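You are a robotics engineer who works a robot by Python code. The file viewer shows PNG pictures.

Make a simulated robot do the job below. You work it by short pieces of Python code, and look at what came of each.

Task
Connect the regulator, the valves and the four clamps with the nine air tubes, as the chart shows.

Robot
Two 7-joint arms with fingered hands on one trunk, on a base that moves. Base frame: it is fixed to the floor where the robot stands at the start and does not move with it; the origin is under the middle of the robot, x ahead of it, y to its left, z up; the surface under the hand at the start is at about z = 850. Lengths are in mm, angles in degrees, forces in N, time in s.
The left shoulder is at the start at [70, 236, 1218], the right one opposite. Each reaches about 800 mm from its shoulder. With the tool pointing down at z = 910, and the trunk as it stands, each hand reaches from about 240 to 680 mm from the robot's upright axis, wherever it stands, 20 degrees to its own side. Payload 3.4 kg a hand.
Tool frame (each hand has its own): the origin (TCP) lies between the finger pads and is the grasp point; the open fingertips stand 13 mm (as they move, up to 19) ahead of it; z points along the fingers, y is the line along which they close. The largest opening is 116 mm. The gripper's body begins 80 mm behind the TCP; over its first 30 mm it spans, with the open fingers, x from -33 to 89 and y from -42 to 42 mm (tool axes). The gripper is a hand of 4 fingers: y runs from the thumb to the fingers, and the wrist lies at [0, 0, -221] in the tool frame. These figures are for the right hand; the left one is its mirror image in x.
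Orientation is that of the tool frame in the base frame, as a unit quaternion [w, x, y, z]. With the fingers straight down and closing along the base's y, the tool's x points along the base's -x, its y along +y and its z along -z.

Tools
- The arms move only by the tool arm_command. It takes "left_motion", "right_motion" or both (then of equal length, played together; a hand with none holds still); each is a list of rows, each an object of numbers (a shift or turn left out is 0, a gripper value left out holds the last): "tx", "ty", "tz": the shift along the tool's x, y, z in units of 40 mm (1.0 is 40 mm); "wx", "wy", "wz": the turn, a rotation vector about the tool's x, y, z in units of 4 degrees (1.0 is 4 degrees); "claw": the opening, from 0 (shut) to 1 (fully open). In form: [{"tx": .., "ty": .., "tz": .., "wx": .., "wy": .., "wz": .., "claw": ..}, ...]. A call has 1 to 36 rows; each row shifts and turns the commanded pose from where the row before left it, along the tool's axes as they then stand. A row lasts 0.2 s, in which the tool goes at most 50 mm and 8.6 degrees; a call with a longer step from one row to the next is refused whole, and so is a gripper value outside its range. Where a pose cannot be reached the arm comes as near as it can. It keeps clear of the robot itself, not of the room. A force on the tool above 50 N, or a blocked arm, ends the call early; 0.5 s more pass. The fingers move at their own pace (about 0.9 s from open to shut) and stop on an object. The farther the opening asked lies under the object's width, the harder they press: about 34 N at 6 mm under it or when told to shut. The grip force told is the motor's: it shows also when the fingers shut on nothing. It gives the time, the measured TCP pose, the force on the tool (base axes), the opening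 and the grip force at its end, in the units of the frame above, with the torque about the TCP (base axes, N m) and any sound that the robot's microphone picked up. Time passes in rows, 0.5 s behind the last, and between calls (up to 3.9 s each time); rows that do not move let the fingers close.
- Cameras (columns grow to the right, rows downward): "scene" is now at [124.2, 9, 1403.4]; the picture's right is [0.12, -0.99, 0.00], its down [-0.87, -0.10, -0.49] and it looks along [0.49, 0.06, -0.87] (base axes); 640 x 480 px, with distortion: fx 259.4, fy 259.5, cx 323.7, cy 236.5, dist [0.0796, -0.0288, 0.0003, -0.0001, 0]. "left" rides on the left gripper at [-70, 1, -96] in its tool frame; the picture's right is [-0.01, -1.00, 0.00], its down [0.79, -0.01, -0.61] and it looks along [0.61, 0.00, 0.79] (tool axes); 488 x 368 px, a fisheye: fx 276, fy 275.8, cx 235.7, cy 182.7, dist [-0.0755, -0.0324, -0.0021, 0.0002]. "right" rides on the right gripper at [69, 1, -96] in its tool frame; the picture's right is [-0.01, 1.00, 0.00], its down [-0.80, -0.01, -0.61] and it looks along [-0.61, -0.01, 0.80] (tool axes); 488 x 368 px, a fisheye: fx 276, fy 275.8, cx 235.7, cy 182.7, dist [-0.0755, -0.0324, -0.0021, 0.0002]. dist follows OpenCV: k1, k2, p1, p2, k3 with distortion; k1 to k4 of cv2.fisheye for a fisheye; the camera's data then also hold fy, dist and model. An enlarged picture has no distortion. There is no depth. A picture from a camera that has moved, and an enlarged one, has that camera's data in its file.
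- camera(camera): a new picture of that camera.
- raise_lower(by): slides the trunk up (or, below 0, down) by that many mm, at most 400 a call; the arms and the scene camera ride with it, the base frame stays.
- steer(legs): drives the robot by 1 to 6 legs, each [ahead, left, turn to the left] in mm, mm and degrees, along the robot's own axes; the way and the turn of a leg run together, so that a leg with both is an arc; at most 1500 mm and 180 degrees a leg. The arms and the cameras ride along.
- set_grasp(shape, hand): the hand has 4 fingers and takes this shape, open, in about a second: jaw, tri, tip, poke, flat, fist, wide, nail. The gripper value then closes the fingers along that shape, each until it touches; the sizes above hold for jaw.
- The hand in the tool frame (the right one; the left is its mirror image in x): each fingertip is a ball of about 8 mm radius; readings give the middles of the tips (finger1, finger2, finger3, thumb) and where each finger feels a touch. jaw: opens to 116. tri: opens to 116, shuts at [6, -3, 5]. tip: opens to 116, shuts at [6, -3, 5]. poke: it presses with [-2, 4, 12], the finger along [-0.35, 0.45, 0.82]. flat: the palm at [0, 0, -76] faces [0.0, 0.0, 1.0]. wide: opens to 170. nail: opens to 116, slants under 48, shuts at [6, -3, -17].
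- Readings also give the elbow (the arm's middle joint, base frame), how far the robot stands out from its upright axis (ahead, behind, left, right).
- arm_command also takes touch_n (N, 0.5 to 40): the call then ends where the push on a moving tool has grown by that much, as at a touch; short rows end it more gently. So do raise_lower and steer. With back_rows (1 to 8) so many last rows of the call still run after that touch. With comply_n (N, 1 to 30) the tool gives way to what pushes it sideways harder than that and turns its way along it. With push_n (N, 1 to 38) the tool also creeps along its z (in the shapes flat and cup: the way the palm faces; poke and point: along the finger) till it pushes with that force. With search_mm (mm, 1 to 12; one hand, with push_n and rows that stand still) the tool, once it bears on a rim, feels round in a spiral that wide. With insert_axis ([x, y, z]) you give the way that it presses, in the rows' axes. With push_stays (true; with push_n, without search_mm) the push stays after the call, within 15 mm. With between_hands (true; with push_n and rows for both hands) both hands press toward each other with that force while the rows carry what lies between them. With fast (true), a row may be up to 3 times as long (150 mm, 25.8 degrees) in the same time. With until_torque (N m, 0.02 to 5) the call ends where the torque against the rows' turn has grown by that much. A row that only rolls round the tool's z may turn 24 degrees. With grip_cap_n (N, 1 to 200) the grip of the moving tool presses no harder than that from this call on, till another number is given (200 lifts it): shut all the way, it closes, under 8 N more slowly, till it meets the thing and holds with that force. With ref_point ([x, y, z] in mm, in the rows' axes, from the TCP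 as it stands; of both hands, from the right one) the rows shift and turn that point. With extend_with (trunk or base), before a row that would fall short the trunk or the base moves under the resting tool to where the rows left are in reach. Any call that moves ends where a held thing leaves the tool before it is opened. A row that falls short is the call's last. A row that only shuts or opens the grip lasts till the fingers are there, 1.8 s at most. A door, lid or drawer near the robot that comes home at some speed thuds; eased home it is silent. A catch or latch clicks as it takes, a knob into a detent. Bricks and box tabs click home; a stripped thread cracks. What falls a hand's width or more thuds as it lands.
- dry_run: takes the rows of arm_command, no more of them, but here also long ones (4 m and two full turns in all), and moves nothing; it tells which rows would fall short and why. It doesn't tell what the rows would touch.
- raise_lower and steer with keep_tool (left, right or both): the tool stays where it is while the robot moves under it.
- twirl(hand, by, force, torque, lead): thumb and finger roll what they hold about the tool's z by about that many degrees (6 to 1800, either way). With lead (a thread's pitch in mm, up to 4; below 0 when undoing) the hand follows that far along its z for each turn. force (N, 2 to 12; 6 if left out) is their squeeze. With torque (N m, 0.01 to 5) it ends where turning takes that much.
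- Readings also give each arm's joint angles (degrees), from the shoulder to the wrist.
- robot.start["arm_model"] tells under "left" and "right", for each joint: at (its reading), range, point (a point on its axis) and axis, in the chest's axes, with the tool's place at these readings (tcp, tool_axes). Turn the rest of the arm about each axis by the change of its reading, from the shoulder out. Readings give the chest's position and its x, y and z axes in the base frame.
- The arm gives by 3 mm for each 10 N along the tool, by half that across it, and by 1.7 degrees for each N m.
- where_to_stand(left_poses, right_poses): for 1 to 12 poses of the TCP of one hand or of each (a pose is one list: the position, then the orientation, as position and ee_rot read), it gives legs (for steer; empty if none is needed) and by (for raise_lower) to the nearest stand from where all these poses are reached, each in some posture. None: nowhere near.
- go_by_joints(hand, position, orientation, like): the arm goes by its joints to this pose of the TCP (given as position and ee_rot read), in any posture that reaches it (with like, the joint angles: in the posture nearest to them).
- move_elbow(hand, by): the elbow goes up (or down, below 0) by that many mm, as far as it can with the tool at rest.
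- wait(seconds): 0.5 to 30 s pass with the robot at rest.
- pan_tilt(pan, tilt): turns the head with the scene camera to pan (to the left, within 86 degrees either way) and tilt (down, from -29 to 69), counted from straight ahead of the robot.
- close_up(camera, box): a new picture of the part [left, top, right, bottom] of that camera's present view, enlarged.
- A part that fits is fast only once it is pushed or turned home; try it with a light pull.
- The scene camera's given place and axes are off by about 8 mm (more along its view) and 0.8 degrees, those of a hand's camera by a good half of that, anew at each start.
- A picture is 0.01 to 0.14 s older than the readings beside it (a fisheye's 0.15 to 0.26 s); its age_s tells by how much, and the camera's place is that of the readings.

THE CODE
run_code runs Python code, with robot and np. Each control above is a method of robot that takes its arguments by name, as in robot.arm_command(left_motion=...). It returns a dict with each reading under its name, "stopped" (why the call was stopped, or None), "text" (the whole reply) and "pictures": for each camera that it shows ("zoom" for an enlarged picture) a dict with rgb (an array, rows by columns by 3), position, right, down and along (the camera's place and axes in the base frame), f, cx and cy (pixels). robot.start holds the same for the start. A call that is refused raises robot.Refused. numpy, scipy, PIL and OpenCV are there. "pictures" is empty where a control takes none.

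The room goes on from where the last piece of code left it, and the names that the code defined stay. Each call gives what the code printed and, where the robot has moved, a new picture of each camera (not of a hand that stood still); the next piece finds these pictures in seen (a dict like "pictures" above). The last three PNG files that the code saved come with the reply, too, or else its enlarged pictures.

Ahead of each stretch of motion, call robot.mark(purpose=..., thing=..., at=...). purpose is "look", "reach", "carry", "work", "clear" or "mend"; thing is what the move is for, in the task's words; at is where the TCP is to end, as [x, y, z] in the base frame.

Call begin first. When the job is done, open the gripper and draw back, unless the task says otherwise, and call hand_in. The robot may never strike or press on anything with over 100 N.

Request:
begin()

```text
The code runs in /workdir/runs/start0.
time: 0.0
left_position: [367.6, 187.1, 1209.2]
left_ee_rot: [0.0, 0.0, 1.0, -0.001]
left_ft_force: [0.0, -0.6, -0.5]
left_torque: [0.0, -0.04, -0.02]
left_grip_width: 115.9
left_grip_force: 0.1
left_shape: jaw
left_fingertips: [[-19.0, 66.0, 4.9], [19.1, 65.9, 4.9], [18.3, -65.8, 5.0], [-18.9, -66.6, 4.6]]
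left_joint angles: [111.5, 51.2, -73.3, 113.0, -62.6, 114.0, -20.2]
left_elbow: [244.9, 432.6, 1298.2]
right_position: [275.1, -71.4, 1226.6]
right_ee_rot: [0.0, 0.0, 1.0, 0.0]
right_ft_force: [0.3, -0.1, 0.3]
right_torque: [0.0, -0.01, 0.0]
right_grip_width: 116.1
right_grip_force: 0.0
right_shape: jaw
right_fingertips: [[19.9, 66.4, 5.0], [-19.1, 66.5, 4.3], [-18.6, -66.8, 4.9], [19.3, -66.1, 4.9]]
right_joint angles: [106.6, 26.9, -58.3, 117.8, 124.3, -115.1, 13.0]
right_elbow: [309.9, -335.5, 1307.8]
trunk travel left (down, up): [-725.0, 215.0]
robot x, y, heading: [-0.3, -0.1, 0.1]
stands out: [463.0, 263.0, 502.0, 407.0]
chest position: [2.1, -0.7, 1217.2]
chest axes: [[1.0, 0.0, -0.0024], [0.0, 1.0, -0.0005], [0.0024, 0.0005, 1.0]]
head pan, tilt: [6.7, 60.5]
at 0 s; pictures: scene, right, left
```

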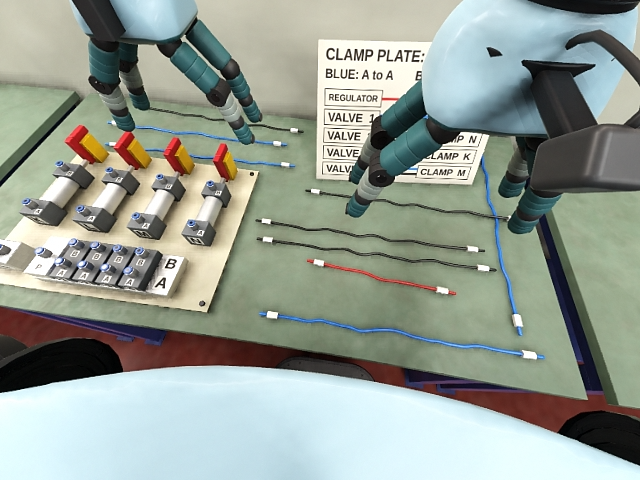

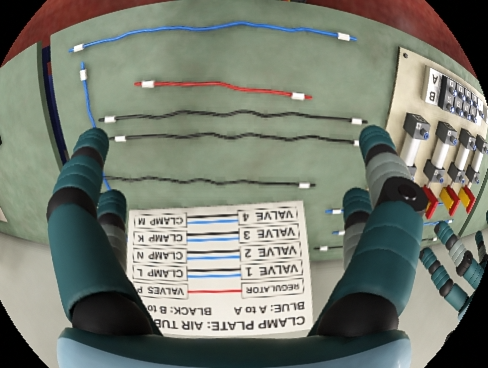

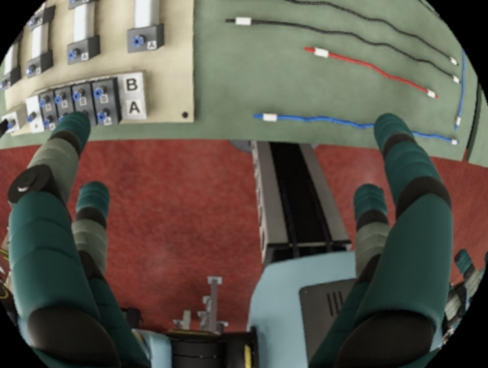

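```python
import numpy as np, cv2
from PIL import Image
print(robot.start.keys())
for k,v in robot.start['pictures'].items():
    print(k,{a:(b if a!='rgb' else b.shape) for a,b in v.items()})
print(robot.start['arm_model'])
r=robot.close_up(camera='right',box=[110,180,330,345])
print(r.keys()); print({a:(b if a!='rgb' else b.shape) for a,b in r['pictures']['zoom'].items()})
Image.fromarray(r['pictures']['zoom']['rgb']).rotate(180).save('chart.png')
r=robot.close_up(camera='scene',box=[0,110,280,320])
Image.fromarray(r['pictures']['zoom']['rgb']).save('plate.png')
r=robot.close_up(camera='scene',box=[240,140,580,395])
Image.fromarray(r['pictures']['zoom']['rgb']).save('tubes.png')
```

```text
dict_keys(['stopped', 'text', 'time', 'left_position', 'left_ee_rot', 'left_ft_force', 'left_torque', 'left_grip_width', 'left_grip_force', 'left_shape', 'left_fingertips', 'left_joint angles', 'left_elbow', 'right_position', 'right_ee_rot', 'right_ft_force', 'right_torque', 'right_grip_width', 'right_grip_force', 'right_shape', 'right_fingertips', 'right_joint angles', 'right_elbow', 'trunk travel left (down, up)', 'robot x, y, heading', 'stands out', 'chest position', 'chest axes', 'head pan, tilt', 'pictures', 'arm_model'])
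scene {'position': array([ 124.2,    9. , 1403.4]), 'right': array([ 1.171e-01, -9.931e-01,  2.000e-04]), 'down': array([-0.8652, -0.1021, -0.4909]), 'along': array([ 0.4876,  0.0573, -0.8712]), 'f': 259.4, 'cx': 323.7, 'cy': 236.5, 'fy': 259.5, 'dist': array([ 0.0796, -0.0288,  0.0003, -0.0001,  0.    ]), 'model': 'radial', 'age_s': 0.035, 'rgb': (480, 640, 3)}
right {'position': array([ 205.6,  -69.9, 1322.5]), 'right': array([8.1e-03, 1.0e+00, 4.0e-04]), 'down': array([ 0.7953, -0.0067,  0.6063]), 'along': array([ 0.6063, -0.0046, -0.7953]), 'f': 276.0, 'cx': 235.7, 'cy': 182.7, 'fy': 275.8, 'dist': array([-0.0755, -0.0324, -0.0021,  0.0002]), 'model': 'fisheye', 'age_s': 0.252, 'rgb': (368, 488, 3)}
left {'position': array([ 437.1,  187.1, 1306. ]), 'right': array([ 0.0095, -0.9999,  0.0022]), 'down': array([-0.7947, -0.0063,  0.6069]), 'along': array([-0.6069, -0.0076, -0.7947]), 'f': 276.0, 'cx': 235.7, 'cy': 182.7, 'fy': 275.8, 'dist': array([-0.0755, -0.0324, -0.0021,  0.0002]), 'model': 'fisheye', 'age_s': 0.167, 'rgb': (368, 488, 3)}
{'left': {'at': [111.5, 51.19, -73.34, 112.97, -62.57, 113.99, -20.17], 'range': [[-66.0, 170.0], [-23.0, 147.0], [-147.0, 147.0], [2.0, 144.0], [-164.0, 164.0], [-115.0, 115.0], [-172.0, 172.0]], 'point': [[67.1, 168.6, 0.3], [67.1, 235.5, 0.4], [114.9, 299.4, 19.4], [243.3, 431.4, 79.2], [295.8, 362.0, 131.0], [360.6, 185.1, 215.3], [360.9, 185.1, 160.3]], 'axis': [[0.0, -1.0, -0.0005], [-0.3687, -0.0005, 0.9295], [-0.5825, -0.7792, -0.2315], [0.5609, -0.1793, -0.8082], [-0.3143, 0.8571, -0.4082], [0.9382, 0.3461, 0.0044], [-0.0047, 0.0002, 1.0]], 'slides': [False, False, False, False, False, False, False], 'tcp': [361.7, 185.0, -6.2], 'tool_axes': [[-1.0, -0.0014, -0.0047], [-0.0014, 1.0, -0.0002], [0.0047, -0.0002, -1.0]]}, 'right':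 {'at': [106.62, 26.94, -58.3, 117.79, 124.31, -115.1, 13.0], 'range': [[-66.0, 170.0], [-23.0, 147.0], [-147.0, 147.0], [2.0, 144.0], [-164.0, 164.0], [-115.0, 115.0], [-172.0, 172.0]], 'point': [[67.1, -169.8, 0.2], [67.1, -236.7, 0.1], [137.1, -273.9, 21.2], [306.8, -338.9, 88.0], [311.4, -254.6, 143.9], [269.0, -72.5, 231.4], [269.2, -72.5, 176.4]], 'axis': [[0.0, -1.0, -0.0005], [0.2883, 0.0005, -0.9575], [0.8537, -0.4531, 0.2568], [-0.4732, -0.4688, 0.7459], [-0.2055, 0.8821, 0.424], [0.9743, 0.2251, 0.004], [0.0039, 0.0007, -1.0]], 'slides': [False, False, False, False, False, False, False], 'tcp': [269.9, -72.4, 10.0], 'tool_axes': [[-1.0, -0.0003, -0.0039], [-0.0003, 1.0, 0.0007], [0.0039, 0.0007, -1.0]]}}
dict_keys(['stopped', 'text', '1.67 times; it has an f, cx and cy of its own', 'pictures'])
{'position': array([ 205.6,  -69.9, 1322.5]), 'right': array([8.1e-03, 1.0e+00, 4.0e-04]), 'down': array([ 0.7953, -0.0067,  0.6063]), 'along': array([ 0.6063, -0.0046, -0.7953]), 'f': 462.2, 'cx': 286.7, 'cy': 61.0, 'age_s': 0.252, 'rgb': (488, 488, 3)}
at 0 s; pictures: chart.png, plate.png, tubes.png
```

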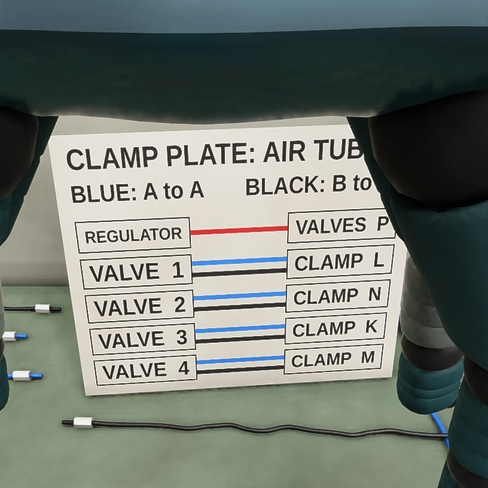

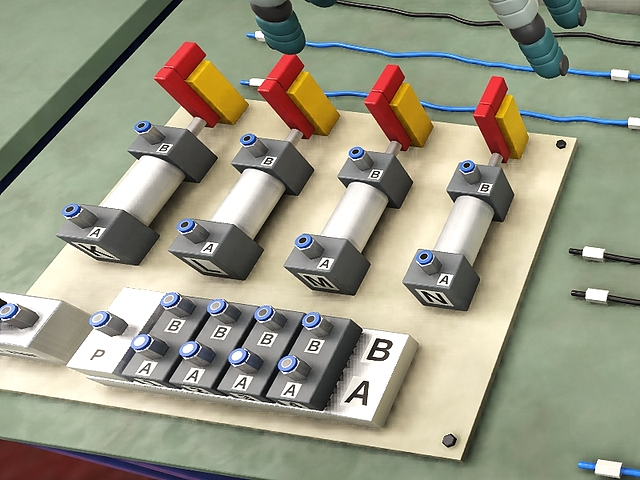

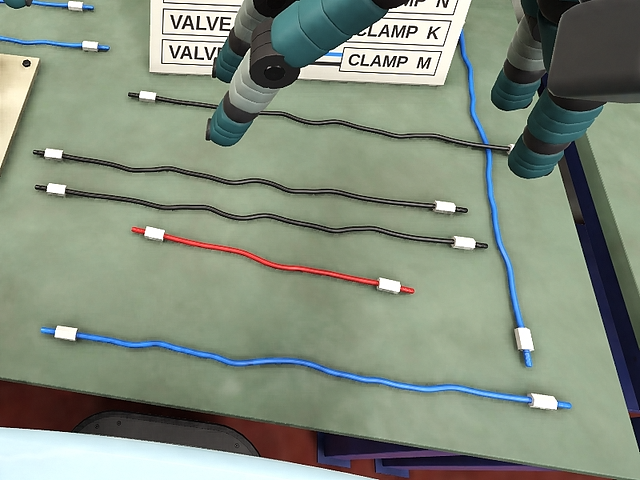

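```python
from scipy.spatial.transform import Rotation as Rot
def camR(p): return np.array([p['right'],p['down'],p['along']]).T
def ray(p,uv):
    uv=np.array(uv,float).reshape(-1,1,2)
    K=np.array([[p['f'],0,p['cx']],[0,p.get('fy',p['f']),p['cy']],[0,0,1]])
    m=p.get('model')
    if m=='radial': n=cv2.undistortPointsIter(uv,K,np.array(p['dist']),None,None,(3,100,1e-9)).reshape(-1,2)
    elif m=='fisheye': n=cv2.fisheye.undistortPoints(uv,K,np.array(p['dist'])).reshape(-1,2)
    else: n=(uv.reshape(-1,2)-[p['cx'],p['cy']])/p['f']
    d=np.c_[n,np.ones(len(n))]@camR(p).T
    return d/np.linalg.norm(d,axis=1)[:,None]
def onz(p,uv,z):
    d=ray(p,uv); o=np.array(p['position'])
    return (o+d*((z-o[2])/d[:,2])[:,None]).squeeze()
def proj(p,X):
    X=np.array(X,float).reshape(-1,3)
    c=(X-p['position'])@camR(p)
    K=np.array([[p['f'],0,p['cx']],[0,p.get('fy',p['f']),p['cy']],[0,0,1]])
    m=p.get('model')
    if m=='radial': uv=cv2.projectPoints(c.reshape(-1,1,3),np.zeros(3),np.zeros(3),K,np.array(p['dist']))[0]
    elif m=='fisheye': uv=cv2.fisheye.projectPoints(c.reshape(-1,1,3),np.zeros(3),np.zeros(3),K,np.array(p['dist']))[0]
    else: uv=c[:,:2]/c[:,2:]*p['f']+[p['cx'],p['cy']]
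    return uv.reshape(-1,2).squeeze()
def tri(obs):
    A=np.zeros((3,3));b=np.zeros(3)
    for p,uv in obs:
        d=ray(p,uv)[0];M=np.eye(3)-np.outer(d,d);A+=M;b+=M@np.array(p['position'])
    X=np.linalg.solve(A,b)
    res=[np.linalg.norm(np.cross(ray(p,uv)[0],X-p['position'])) for p,uv in obs]
    return X,np.round(res,1)
def zoom(cam,box,name=None):
    r=robot.close_up(camera=cam,box=[int(b) for b in box]); p=r['pictures']['zoom']
    if name: Image.fromarray(p['rgb']).save(name)
    return p
def info(p): return {a:(np.round(b,4).tolist() if a not in('rgb','model') else None) for a,b in p.items()}
z1=zoom('scene',[20,220,190,310],'a.png');print(info(z1))
z2=zoom('scene',[245,205,345,335],'b.png');print(info(z2))
z3=zoom('left',[0,60,160,150],'c.png');print(info(z3))
S0=robot.start['pictures']
print(onz(S0['scene'],[[272,315],[530,355],[318,263],[442,290],[0,306],[209,312],[258,171],[586,400],[318,178],[472,185]],855))
```

```text
{'position': [124.2, 9.0, 1403.4], 'right': [0.1171, -0.9931, 0.0002], 'down': [-0.8652, -0.1021, -0.4909], 'along': [0.4876, 0.0573, -0.8712], 'f': 1055.5, 'cx': 1171.4, 'cy': 126.8, 'age_s': 0.035, 'rgb': None}
{'position': [124.2, 9.0, 1403.4], 'right': [0.1171, -0.9931, 0.0002], 'down': [-0.8652, -0.1021, -0.4909], 'along': [0.4876, 0.0573, -0.8712], 'f': 967.2, 'cx': 425.7, 'cy': 117.0, 'age_s': 0.035, 'rgb': None}
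{'position': [437.1, 187.1, 1306.0], 'right': [0.0095, -0.9999, 0.0022], 'down': [-0.7947, -0.0063, 0.6069], 'along': [-0.6069, -0.0076, -0.7947], 'f': 241.4, 'cx': 517.5, 'cy': 517.5, 'age_s': 0.167, 'rgb': None}
[[ 234.81454223  128.93168207  855.        ]
 [ 224.55859276 -366.66828696  855.        ]
 [ 360.37342669   49.88472087  855.        ]
 [ 330.36189005 -221.8084977   855.        ]
 [ 195.73350086  672.99062199  855.        ]
 [ 227.23270672  257.80147685  855.        ]
 [ 618.46352317  252.25009584  855.        ]
 [ 163.48928744 -441.27414765  855.        ]
 [ 613.78744704   82.4823514   855.        ]
 [ 633.60919056 -328.38934821  855.        ]]
at 0 s; pictures: a.png, b.png, c.png
```

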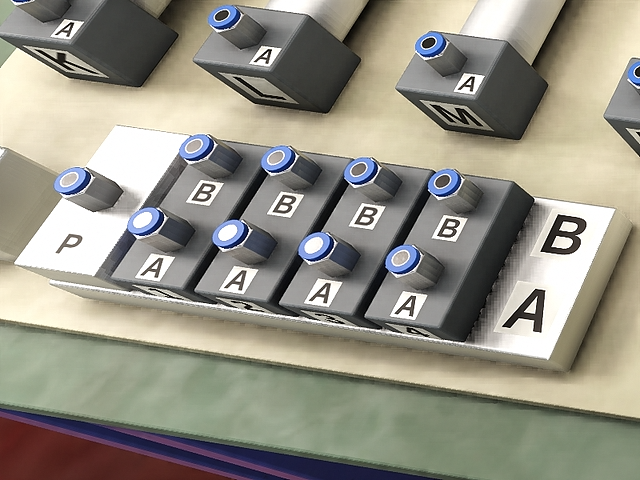

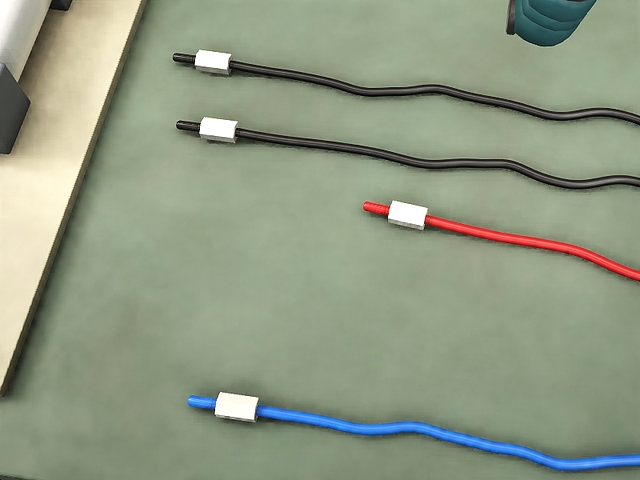

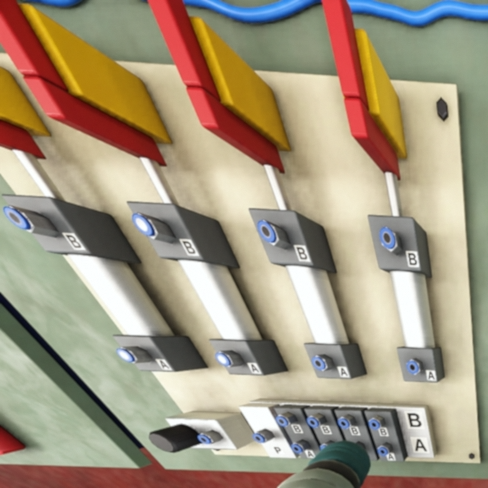

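```python
z1=zoom('scene',[40,240,150,300],'a.png');print(info(z1))
z2=zoom('scene',[250,290,310,335],'b.png');print(info(z2))
z3=zoom('right',[270,75,350,135],'c.png');print(info(z3))
```

```text
{'position': [124.2, 9.0, 1403.4], 'right': [0.1171, -0.9931, 0.0002], 'down': [-0.8652, -0.1021, -0.4909], 'along': [0.4876, 0.0573, -0.8712], 'f': 1641.6, 'cx': 1705.1, 'cy': 35.1, 'age_s': 0.035, 'rgb': None}
{'position': [124.2, 9.0, 1403.4], 'right': [0.1171, -0.9931, 0.0002], 'down': [-0.8652, -0.1021, -0.4909], 'along': [0.4876, 0.0573, -0.8712], 'f': 2794.5, 'cx': 786.0, 'cy': -569.7, 'age_s': 0.035, 'rgb': None}
{'position': [205.6, -69.9, 1322.5], 'right': [0.0081, 1.0, 0.0004], 'down': [0.7953, -0.0067, 0.6063], 'along': [0.6063, -0.0046, -0.7953], 'f': 1365.3, 'cx': -173.2, 'cy': 675.5, 'age_s': 0.252, 'rgb': None}
at 0 s; pictures: a.png, b.png, c.png
```

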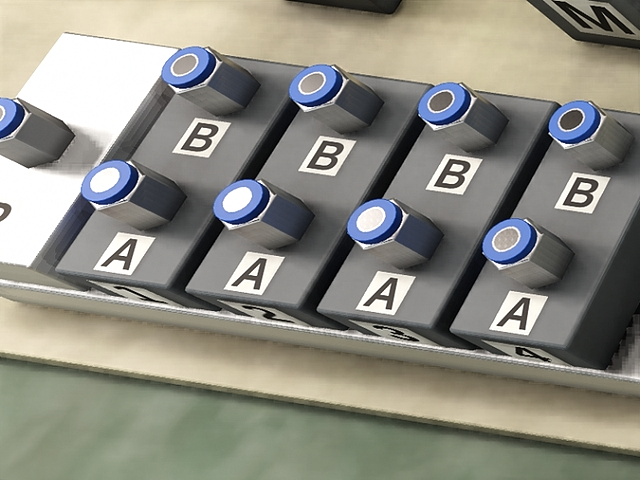

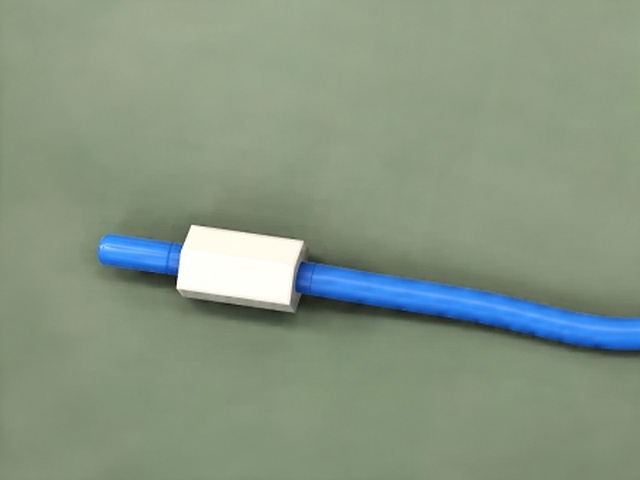

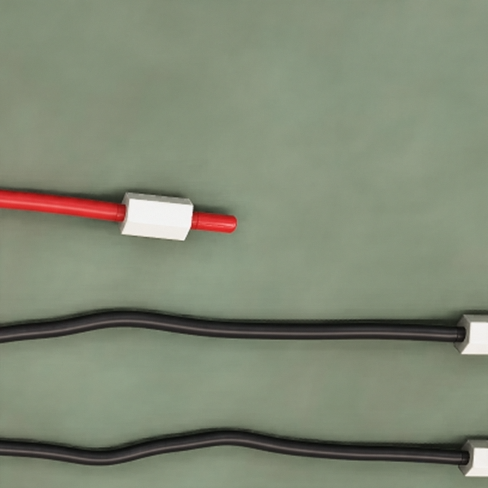

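```python
zs={}
zs['s0_valves']=zoom('scene',[30,230,160,300])
zs['s0_clampsL']=zoom('scene',[15,150,145,235])
zs['s0_clampsR']=zoom('scene',[115,160,245,255])
zs['l0_a']=zoom('left',[20,70,130,135])
zs['l0_b']=zoom('left',[20,10,170,80])
robot.mark(purpose='look',thing='clamp plate and regulator',at=[367.6,187.1,1209.2])
r=robot.pan_tilt(pan=48,tilt=52)
print(r['text'])
```

```text
time: 1.5
left_position: [367.3, 186.8, 1209.0]
left_ee_rot: [-0.001, 0.0, 1.0, -0.001]
left_ft_force: [-0.1, 0.0, -0.2]
left_torque: [0.0, -0.02, 0.01]
left_grip_width: 115.9
left_grip_force: 0.1
left_shape: jaw
left_fingertips: [[-19.0, 66.0, 4.9], [19.1, 65.9, 4.9], [18.3, -65.8, 5.0], [-18.9, -66.6, 4.6]]
left_joint angles: [111.5, 51.2, -73.3, 113.0, -62.5, 114.0, -20.1]
left_elbow: [244.9, 432.6, 1298.2]
right_position: [275.1, -71.6, 1227.0]
right_ee_rot: [-0.001, 0.0, 1.0, 0.0]
right_ft_force: [-0.7, -0.3, 0.5]
right_torque: [0.02, 0.01, 0.02]
right_grip_width: 116.1
right_grip_force: 0.0
right_shape: jaw
right_fingertips: [[19.9, 66.4, 5.0], [-19.1, 66.5, 4.3], [-18.6, -66.8, 4.9], [19.3, -66.1, 4.9]]
right_joint angles: [106.6, 26.9, -58.3, 117.7, 124.4, -115.2, 13.0]
right_elbow: [309.9, -335.5, 1307.8]
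trunk travel left (down, up): [-725.0, 215.0]
robot x, y, heading: [-0.3, -0.1, 0.1]
stands out: [463.0, 263.0, 502.0, 407.0]
chest position: [2.1, -0.7, 1217.2]
chest axes: [[1.0, 0.0, -0.0024], [0.0, 1.0, -0.0005], [0.0024, 0.0005, 1.0]]
head pan, tilt: [48.1, 52.0]
at 1 s; pictures: scene, 013_zoom.png, 014_zoom.png, 015_zoom.png
```

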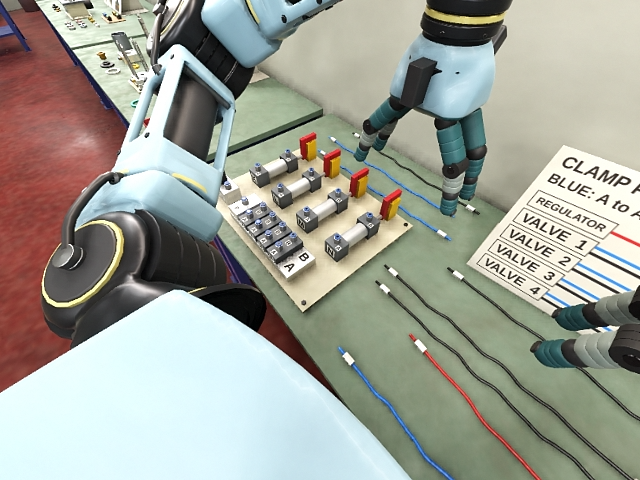

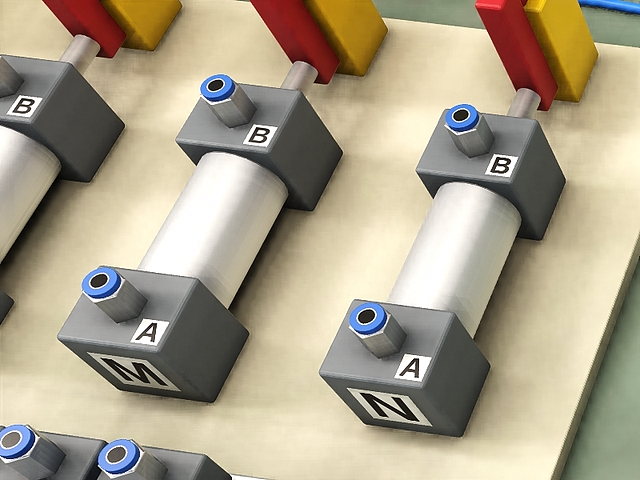

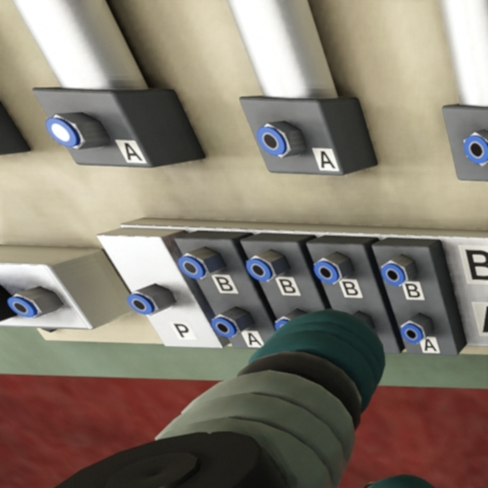

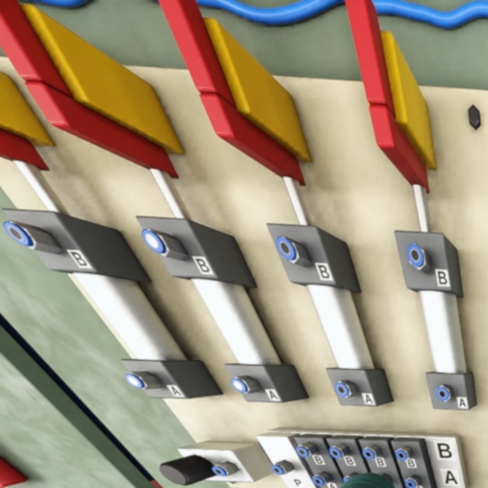

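```python
import pickle
S1=dict(seen)
print(info(S1['scene']))
def collars(p,minarea=30):
    im=p['rgb'].astype(int)
    m=((im[...,2]-im[...,0]>55)&(im[...,2]-im[...,1]>25)).astype(np.uint8)
    m=cv2.morphologyEx(m,cv2.MORPH_CLOSE,np.ones((3,3),np.uint8))
    cs,h=cv2.findContours(m,cv2.RETR_CCOMP,cv2.CHAIN_APPROX_NONE)
    out=[]
    for i,c in enumerate(cs):
        if h[0][i][3]>=0 and len(c)>=10 and cv2.contourArea(c)>minarea:
            e=cv2.fitEllipse(c); out.append((round(e[0][0],1),round(e[0][1],1),round(e[1][0],1),round(e[1][1],1)))
    return sorted(out)
zs['s1_valves']=zoom('scene',[215,175,315,270],'a.png')
zs['s1_clamps']=zoom('scene',[240,140,390,255],'b.png')
zs['l0_c']=zoom('left',[0,85,75,140],'c.png')
for k,p in zs.items(): print(k,collars(p))
```

```text
{'position': [107.9, 61.4, 1414.8], 'right': [0.744, -0.6681, -0.0014], 'down': [-0.5276, -0.5862, -0.6148], 'along': [0.4099, 0.4582, -0.7887], 'f': 259.4, 'cx': 323.7, 'cy': 236.5, 'fy': 259.5, 'dist': [0.0796, -0.0288, 0.0003, -0.0001, 0.0], 'model': None, 'age_s': 0.046, 'rgb': None}
s0_valves [(40.8, 160.8, 17.2, 29.4), (137.5, 214.0, 18.6, 29.7), (204.6, 116.9, 17.2, 27.4), (249.2, 230.8, 18.9, 28.7), (312.6, 132.1, 17.5, 27.0), (362.3, 247.4, 19.3, 28.6), (421.7, 147.6, 18.0, 26.5), (476.6, 264.3, 19.6, 28.0), (531.8, 163.3, 18.3, 26.0)]
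s0_clampsL [(51.2, 285.4, 14.0, 25.1), (215.8, 92.5, 12.5, 21.6), (315.4, 320.5, 14.9, 24.4), (459.1, 122.3, 13.3, 21.3), (586.8, 356.7, 15.9, 23.5)]
s0_clampsR [(98.5, 280.4, 15.2, 22.5), (116.0, 454.3, 17.4, 24.4), (215.3, 84.9, 13.2, 19.8), (366.0, 316.0, 16.4, 21.8), (460.5, 114.8, 14.1, 19.5)]
l0_a [(19.6, 307.1, 8.7, 17.6), (60.1, 132.0, 13.2, 24.9), (138.6, 304.4, 9.4, 17.6), (189.6, 267.2, 10.5, 17.7), (222.1, 327.5, 9.2, 15.5), (257.5, 269.8, 10.5, 16.9), (269.8, 140.8, 13.2, 21.1), (324.9, 272.3, 10.7, 16.1), (392.0, 274.5, 10.9, 15.7), (410.8, 333.6, 9.9, 13.6), (475.8, 149.4, 13.9, 18.5)]
l0_b [(284.4, 247.9, 9.2, 15.7), (340.5, 389.4, 7.2, 10.5), (414.8, 254.9, 9.4, 14.5), (441.7, 393.6, 7.0, 7.8)]
s1_valves [(128.1, 40.4, 11.1, 16.6), (212.5, 117.0, 12.0, 17.6), (235.7, 182.5, 13.1, 18.4), (282.5, 233.1, 13.8, 18.8), (306.3, 145.0, 12.2, 17.5), (332.4, 287.3, 14.7, 19.3), (353.7, 193.4, 13.1, 17.4), (385.4, 345.1, 15.7, 19.3), (393.5, 49.6, 11.1, 15.6), (404.8, 244.6, 13.3, 18.3), (458.9, 299.4, 14.8, 18.4), (526.3, 168.9, 12.6, 17.2)]
s1_clamps [(22.3, 241.4, 10.5, 14.7), (41.7, 295.6, 11.1, 15.6), (77.9, 100.7, 8.1, 12.3), (80.5, 337.8, 12.0, 15.5), (100.1, 264.7, 10.6, 14.4), (121.9, 382.7, 12.6, 16.1), (139.9, 304.6, 11.2, 14.7), (165.9, 430.6, 13.1, 16.4), (172.6, 185.5, 9.4, 13.6), (182.0, 347.3, 11.9, 14.7), (204.7, 42.6, 7.5, 11.5), (226.9, 392.9, 12.2, 15.9), (283.1, 284.5, 11.1, 14.2), (303.0, 118.2, 8.4, 12.6), (413.4, 401.4, 12.8, 15.3), (416.7, 205.8, 9.1, 13.5), (549.9, 308.4, 11.2, 14.3)]
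l0_c [(177.3, 300.1, 8.5, 17.5), (215.7, 130.3, 13.1, 23.8), (292.1, 297.4, 9.1, 16.7), (341.6, 261.4, 10.1, 17.4), (373.3, 319.6, 9.0, 14.7), (407.5, 263.7, 10.1, 16.1), (419.1, 138.8, 12.9, 20.4), (472.6, 266.3, 10.5, 15.5)]
at 1 s; pictures: a.png, b.png, c.png
```

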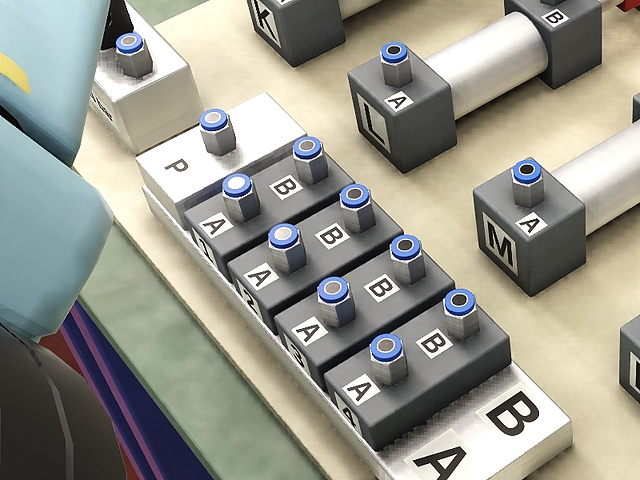

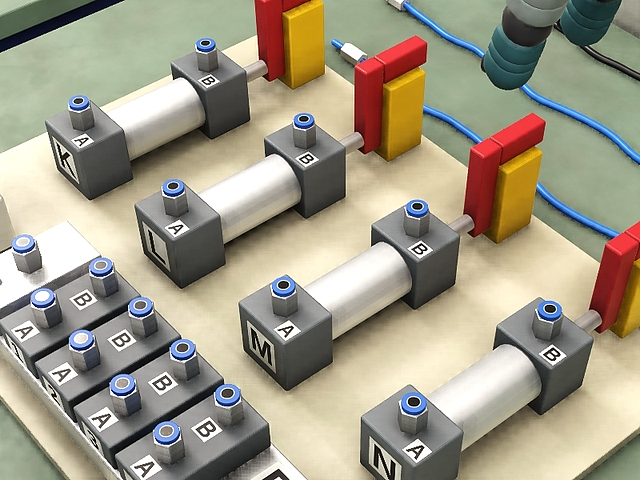

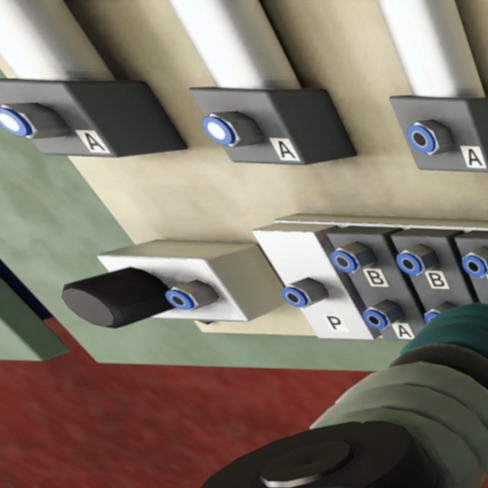

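```python
OB={}
def add(n,k,uv): OB.setdefault(n,[]).append((k,uv))
for n,uv in zip(['P','1A','1B','2A','2B','3A','3B','4A','4B'],[(40.8,160.8),(137.5,214.0),(204.6,116.9),(249.2,230.8),(312.6,132.1),(362.3,247.4),(421.7,147.6),(476.6,264.3),(531.8,163.3)]): add(n,'s0_valves',uv)
for n,uv in zip(['KA','KB','LA','LB','MA'],[(51.2,285.4),(215.8,92.5),(315.4,320.5),(459.1,122.3),(586.8,356.7)]): add(n,'s0_clampsL',uv)
for n,uv in zip(['MA','MB','NA','NB'],[(98.5,280.4),(215.3,84.9),(366.0,316.0),(460.5,114.8)]): add(n,'s0_clampsR',uv)
for n,uv in zip(['R','LA','P','1B','1A','2B','MA','3B','4B','4A','NA'],[(19.6,307.1),(60.1,132.0),(138.6,304.4),(189.6,267.2),(222.1,327.5),(257.5,269.8),(269.8,140.8),(324.9,272.3),(392.0,274.5),(410.8,333.6),(475.8,149.4)]): add(n,'l0_a',uv)
for n,uv in zip(['MB','NB','KB','LB','KA'],[(284.4,247.9),(414.8,254.9),(14,233),(151,241),(133,381)]): add(n,'l0_b',uv)
for n,uv in zip(['R','P','1A','2A','1B','3A','2B','4A','LA','3B','4B','MA'],[(128.1,40.4),(212.5,117.0),(235.7,182.5),(282.5,233.1),(306.3,145.0),(332.4,287.3),(353.7,193.4),(385.4,345.1),(393.5,49.6),(404.8,244.6),(458.9,299.4),(526.3,168.9)]): add(n,'s1_valves',uv)
for n,uv in zip(['KA','LA','KB','MA','LB','NA','MB','NB'],[(77.9,100.7),(172.6,185.5),(204.7,42.6),(283.1,284.5),(303.0,118.2),(413.4,401.4),(416.7,205.8),(549.9,308.4)]): add(n,'s1_clamps',uv)
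PORT={}
for n,o in sorted(OB.items()):
    X,res=tri([(zs[k],uv) for k,uv in o]); PORT[n]=X
    print(n,X.round(1),res,[k[:2] for k,_ in o])
# table height by sleeves seen in two cameras
for a,b in [((272,315),(343,37)),((530,355),(77,48)),((318,263),(299,96)),((442,290),(147,84)),((266,222),(357,121))]:
    print(tri([(S0['scene'],a),(S0['right'],b)]))
zs['s1_far']=zoom('scene',[310,120,490,255],'a.png')
zs['s1_near']=zoom('scene',[320,250,480,370],'b.png')
```

```text
1A [280.8 551.9 914.3] [2.3 2.7 3.9] ['s0', 'l0', 's1']
1B [324.6 552.4 912.4] [2.2 2.8 4. ] ['s0', 'l0', 's1']
2A [273.3 486.8 932. ] [2.6 2.6] ['s0', 's1']
2B [323.1 505.6 912.2] [2.4 2.3 3.7] ['s0', 'l0', 's1']
3A [272.  442.3 931.8] [2.5 2.5] ['s0', 's1']
3B [321.7 458.7 912.2] [2.4 1.7 3.3] ['s0', 'l0', 's1']
4A [276.5 411.8 914. ] [2.4 1.  3. ] ['s0', 'l0', 's1']
4B [320.2 411.9 912. ] [2.5 0.9 3. ] ['s0', 'l0', 's1']
KA [408.5 707.5 914.6] [2.1 4.4 5.2] ['s0', 'l0', 's1']
KB [528.  710.6 909.9] [2.1 5.4 5.9] ['s0', 'l0', 's1']
LA [405.2 584.4 911.1] [3.2 4.4 3.3 3.3] ['s0', 'l0', 's1', 's1']
LB [525.5 587.  907. ] [2.2 4.1 5. ] ['s0', 'l0', 's1']
MA [401.7 458.9 911.4] [2.5 2.5 2.2 3.3 3.3] ['s0', 's0', 'l0', 's1', 's1']
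MB [523.4 462.2 903.6] [2.6 1.8 3.8] ['s0', 'l0', 's1']
NA [397.7 333.3 911.5] [2.8 0.7 2.6] ['s0', 'l0', 's1']
NB [519.3 333.8 903.6] [3.3 1.6 2.9] ['s0', 'l0', 's1']
P [298.  603.7 913.9] [2.2 3.1 4.2] ['s0', 'l0', 's1']
R [294.4 695.2 911.4] [3.9 3.9] ['l0', 's1']
(array([243.33224522, 138.37393866, 809.97246134]), array([0.7, 0.7]))
(array([ 233.88640117, -407.5943497 ,  802.45868758]), array([4.1, 4.1]))
(array([378.49058877,  53.2127679 , 814.43503964]), array([0.7, 0.7]))
(array([ 357.91576835, -256.41107938,  777.90587589]), array([2.6, 2.6]))
(array([399.19578662, 156.91611472, 916.53983582]), array([20.3, 20.3]))
at 1 s; pictures: a.png, b.png
```

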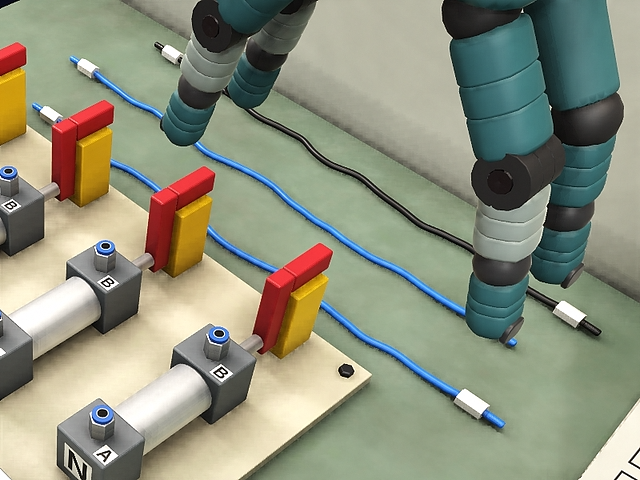

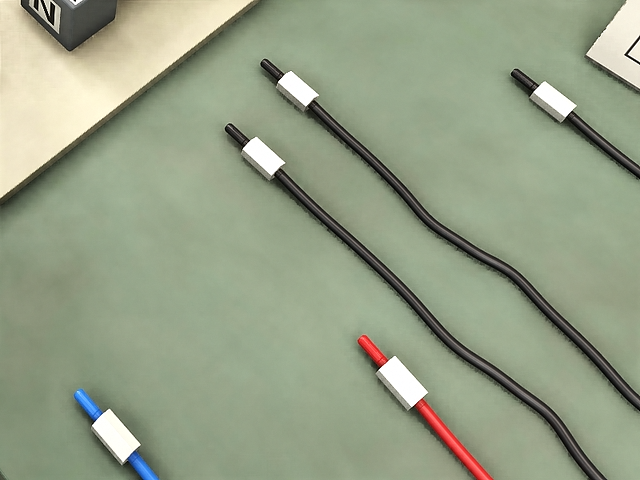

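```python
a=zoom('scene',[330,340,366,372]);b=zoom('scene',[402,328,438,360]);c=zoom('scene',[370,262,406,298]);d=zoom('scene',[424,220,460,247])
def mosaic(ps,name,w=2):
    ims=[p['rgb'] if isinstance(p,dict) else p for p in ps]
    H=max(i.shape[0] for i in ims);W=max(i.shape[1] for i in ims)
    n=len(ims);h=(n+w-1)//w
    M=np.zeros((H*h,W*w,3),np.uint8)
    for k,i in enumerate(ims): M[(k//w)*H:(k//w)*H+i.shape[0],(k%w)*W:(k%w)*W+i.shape[1]]=i
    Image.fromarray(M).save(name)
mosaic([a,b,c,d],'a.png')
e=[zoom('right',[u-25,v-25,u+25,v+25]) for u,v in [(343,37),(299,96),(147,84),(77,48),(83,74),(305,185)]]
mosaic(e,'b.png',3)
```

```text
at 1 s; pictures: a.png, b.png
```

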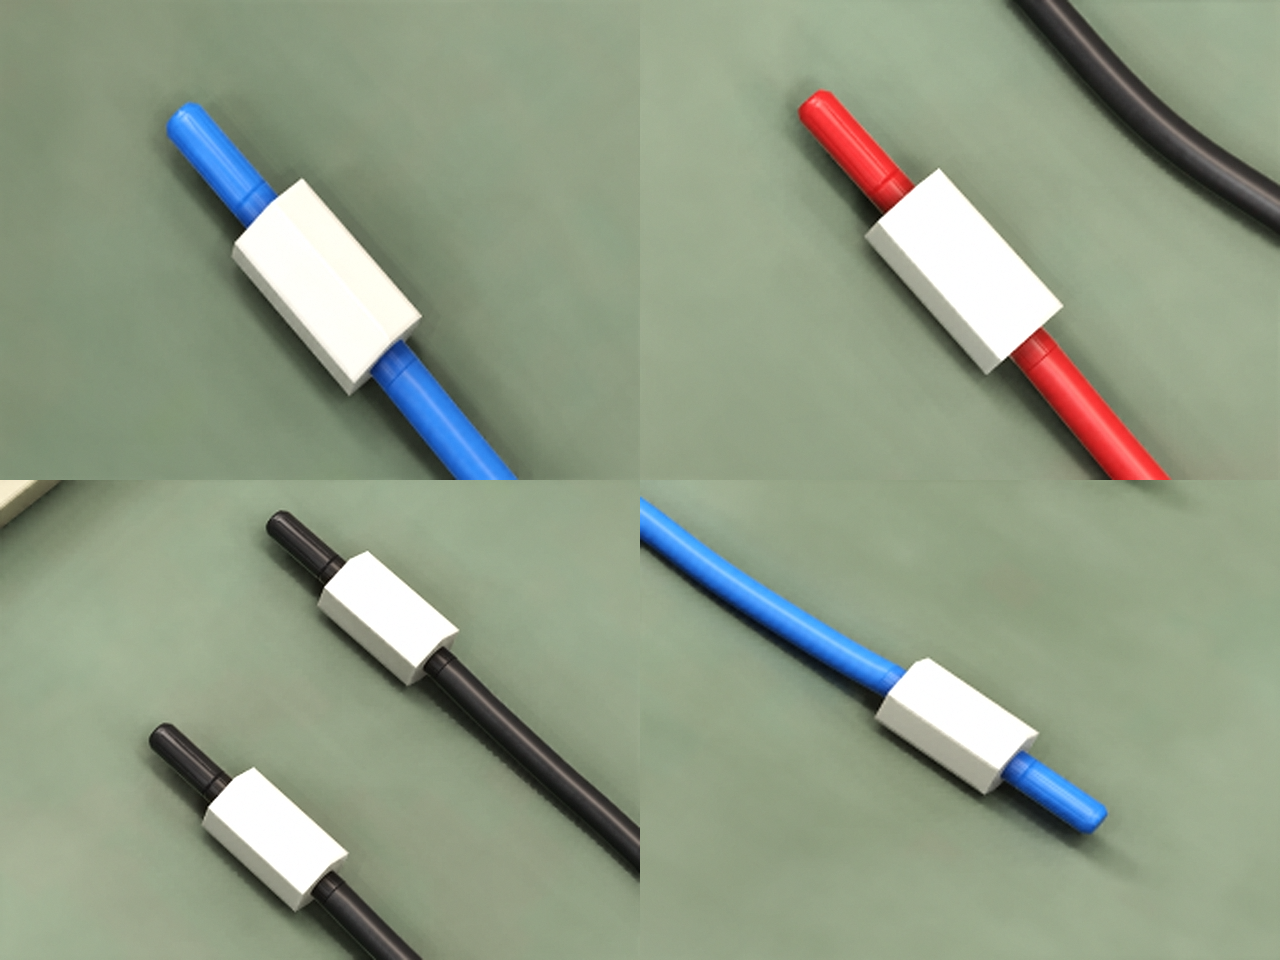

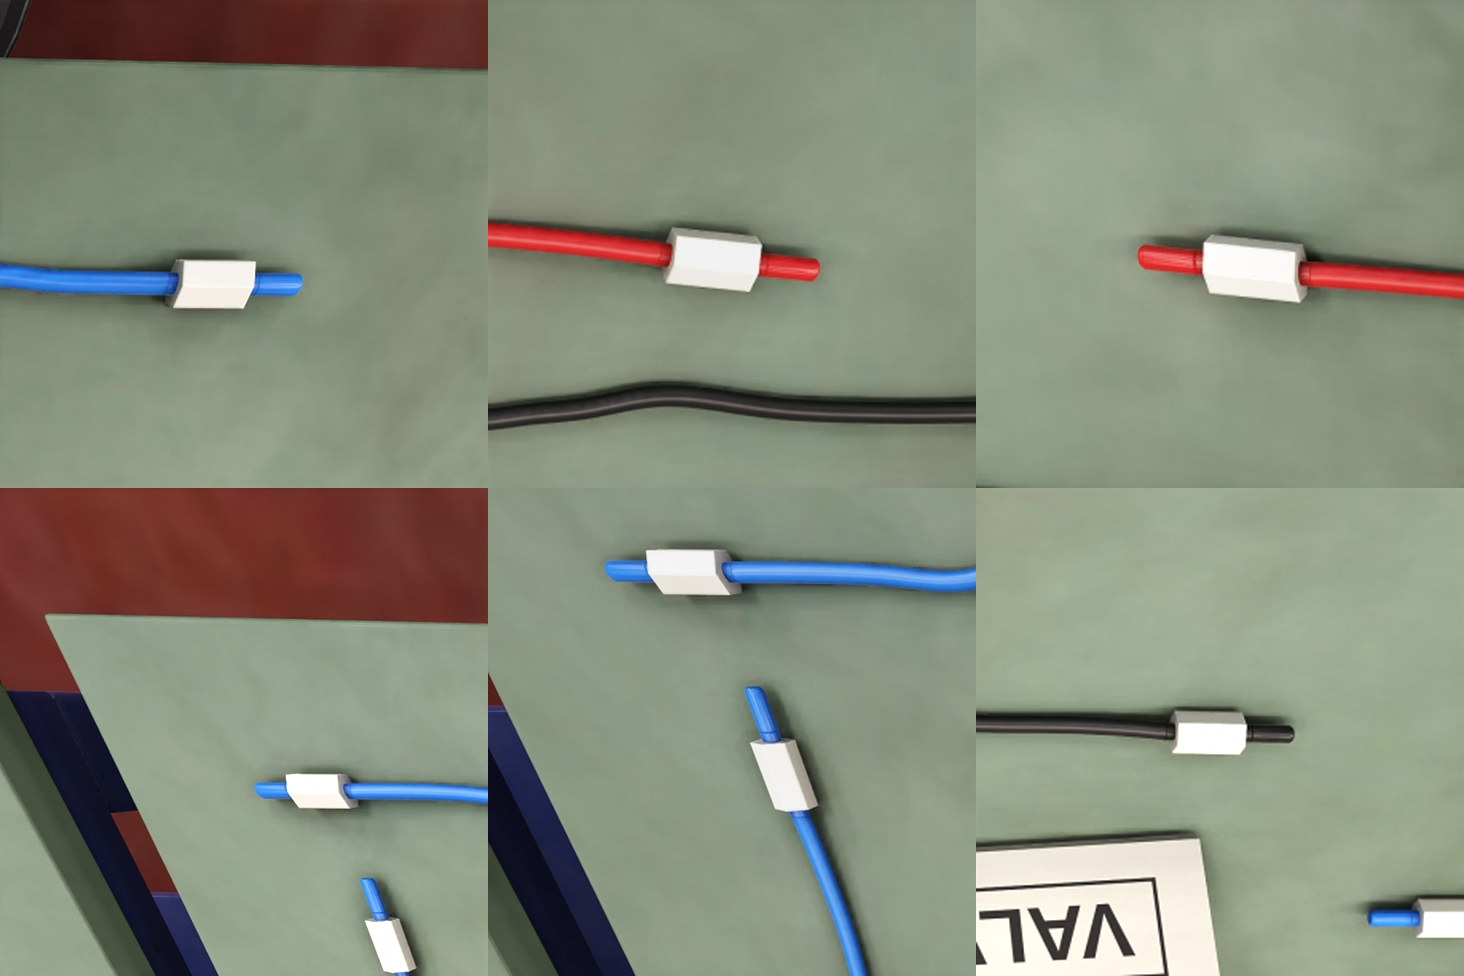

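```python
robot.mark(purpose='reach',thing='air tube (pinch shape)',at=[275,-71,1227])
r=robot.set_grasp(shape='tip',hand='right')
print(r['text'])
a=robot.camera(camera='right')['pictures']['right']; b=robot.camera(camera='scene')['pictures']['scene']
```

```text
time: 2.4
left_position: [367.3, 186.9, 1209.0]
left_ee_rot: [-0.001, 0.0, 1.0, -0.001]
left_ft_force: [0.7, 0.2, -0.4]
left_torque: [-0.01, -0.01, 0.0]
left_grip_width: 115.9
left_grip_force: 0.0
left_shape: jaw
left_fingertips: [[-19.0, 66.0, 4.9], [19.1, 65.9, 4.9], [18.3, -65.8, 5.0], [-18.9, -66.6, 4.6]]
left_joint angles: [111.5, 51.2, -73.3, 113.0, -62.5, 114.0, -20.1]
left_elbow: [244.9, 432.6, 1298.2]
right_position: [275.0, -71.6, 1227.0]
right_ee_rot: [-0.001, 0.0, 1.0, 0.0]
right_ft_force: [0.0, 0.1, -1.7]
right_torque: [0.01, 0.0, -0.01]
right_grip_width: 116.1
right_grip_force: 0.1
right_shape: tip
right_fingertips: [[19.9, 66.4, 5.0], [-19.1, 66.5, 4.3], [-18.6, -66.8, 4.9], [19.3, -66.1, 4.9]]
right_joint angles: [106.6, 26.9, -58.3, 117.7, 124.4, -115.2, 13.0]
right_elbow: [309.9, -335.5, 1307.8]
trunk travel left (down, up): [-725.0, 215.0]
robot x, y, heading: [-0.3, -0.1, 0.1]
stands out: [463.0, 263.0, 502.0, 407.0]
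chest position: [2.1, -0.7, 1217.2]
chest axes: [[1.0, 0.0, -0.0024], [0.0, 1.0, -0.0005], [0.0024, 0.0005, 1.0]]
head pan, tilt: [48.1, 51.9]
at 2 s; pictures: scene
```

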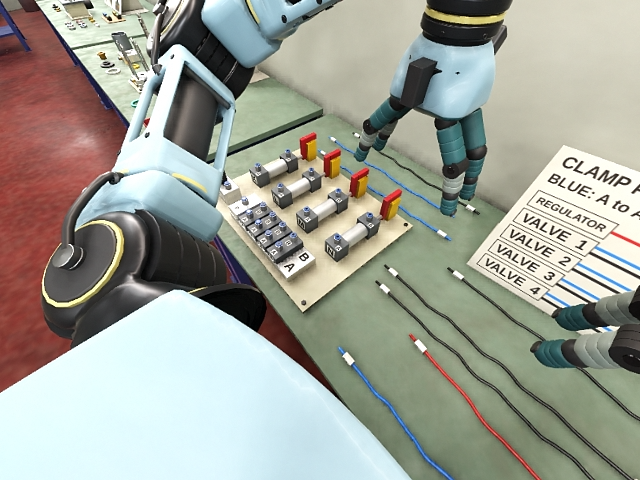

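```python
r=robot.arm_command(right_motion=[{'claw':0.26}])
for k in r:
    if k.startswith('right'): print(k,r[k])
```

```text
right_position [274.6, -71.5, 1227.8]
right_ee_rot [-0.001, 0.0, 1.0, -0.001]
right_ft_force [0.1, -0.9, 0.1]
right_mean force [-0.01, -0.09, -0.04]
right_torque [0.05, 0.0, -0.01]
right_grip_width 29.3
right_grip_force 0.0
right_shape tip
right_fingertips [[18.1, 23.5, 5.4], [-19.2, 23.2, 5.4], [-19.1, -23.2, 5.5], [19.2, -22.6, 4.7]]
right_joint angles [106.6, 27.0, -58.2, 117.9, 124.5, -115.1, 13.1]
right_elbow [309.9, -335.5, 1307.8]
right joints allow a turn about the tool's z of [190.0, -180.0]
at 5 s; pictures: scene, right
```

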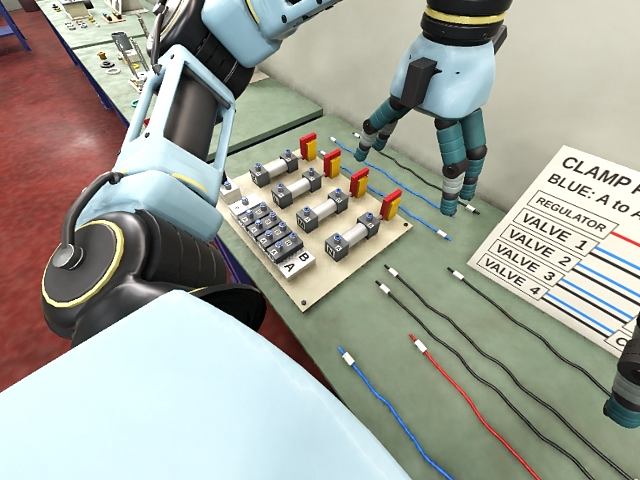

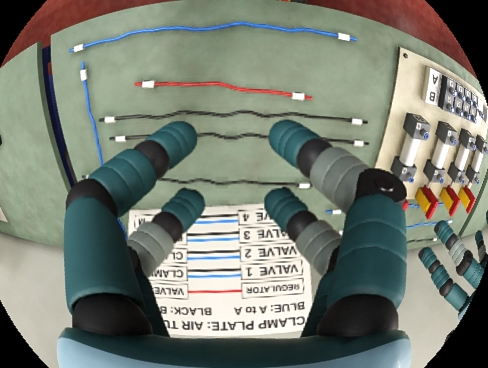

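```python
R1=seen['right']; 
def up(p,name,s=2): Image.fromarray(p['rgb']).resize((p['rgb'].shape[1]*s,p['rgb'].shape[0]*s),Image.LANCZOS).save(name)
up(S0['scene'],'a.png'); up(seen['scene'],'b.png'); up(S0['left'],'c.png')
zt=850
print('s1',onz(seen['scene'],[[304,312],[413,225],[467,265],[356,135],[333,141],[322,154],[474,210],[444,235],[322,116],[500,222]],zt).round())
print('s0',onz(S0['scene'],[[518,321],[483,160],[315,192],[510,218],[266,222],[474,249],[267,240],[483,268],[294,130],[277,144],[285,165],[115,146],[114,125],[200,100],[20,85]],zt).round())
```

```text
s1 [[226. 260. 850.]
 [617. 251. 850.]
 [607.  84. 850.]
 [831. 679. 850.]
 [737. 710. 850.]
 [651. 676. 850.]
 [794. 169. 850.]
 [649. 174. 850.]
 [827. 875. 850.]
 [803.  98. 850.]]
s0 [[ 287. -364.  850.]
 [ 734. -374.  850.]
 [ 568.   85.  850.]
 [ 540. -405.  850.]
 [ 459.  195.  850.]
 [ 442. -307.  850.]
 [ 408.  181.  850.]
 [ 395. -318.  850.]
 [ 803.  183.  850.]
 [ 736.  223.  850.]
 [ 655.  183.  850.]
 [ 662.  681.  850.]
 [ 747.  727.  850.]
 [ 904.  516.  850.]
 [ 897. 1132.  850.]]
at 5 s; pictures: a.png, b.png, c.png
```

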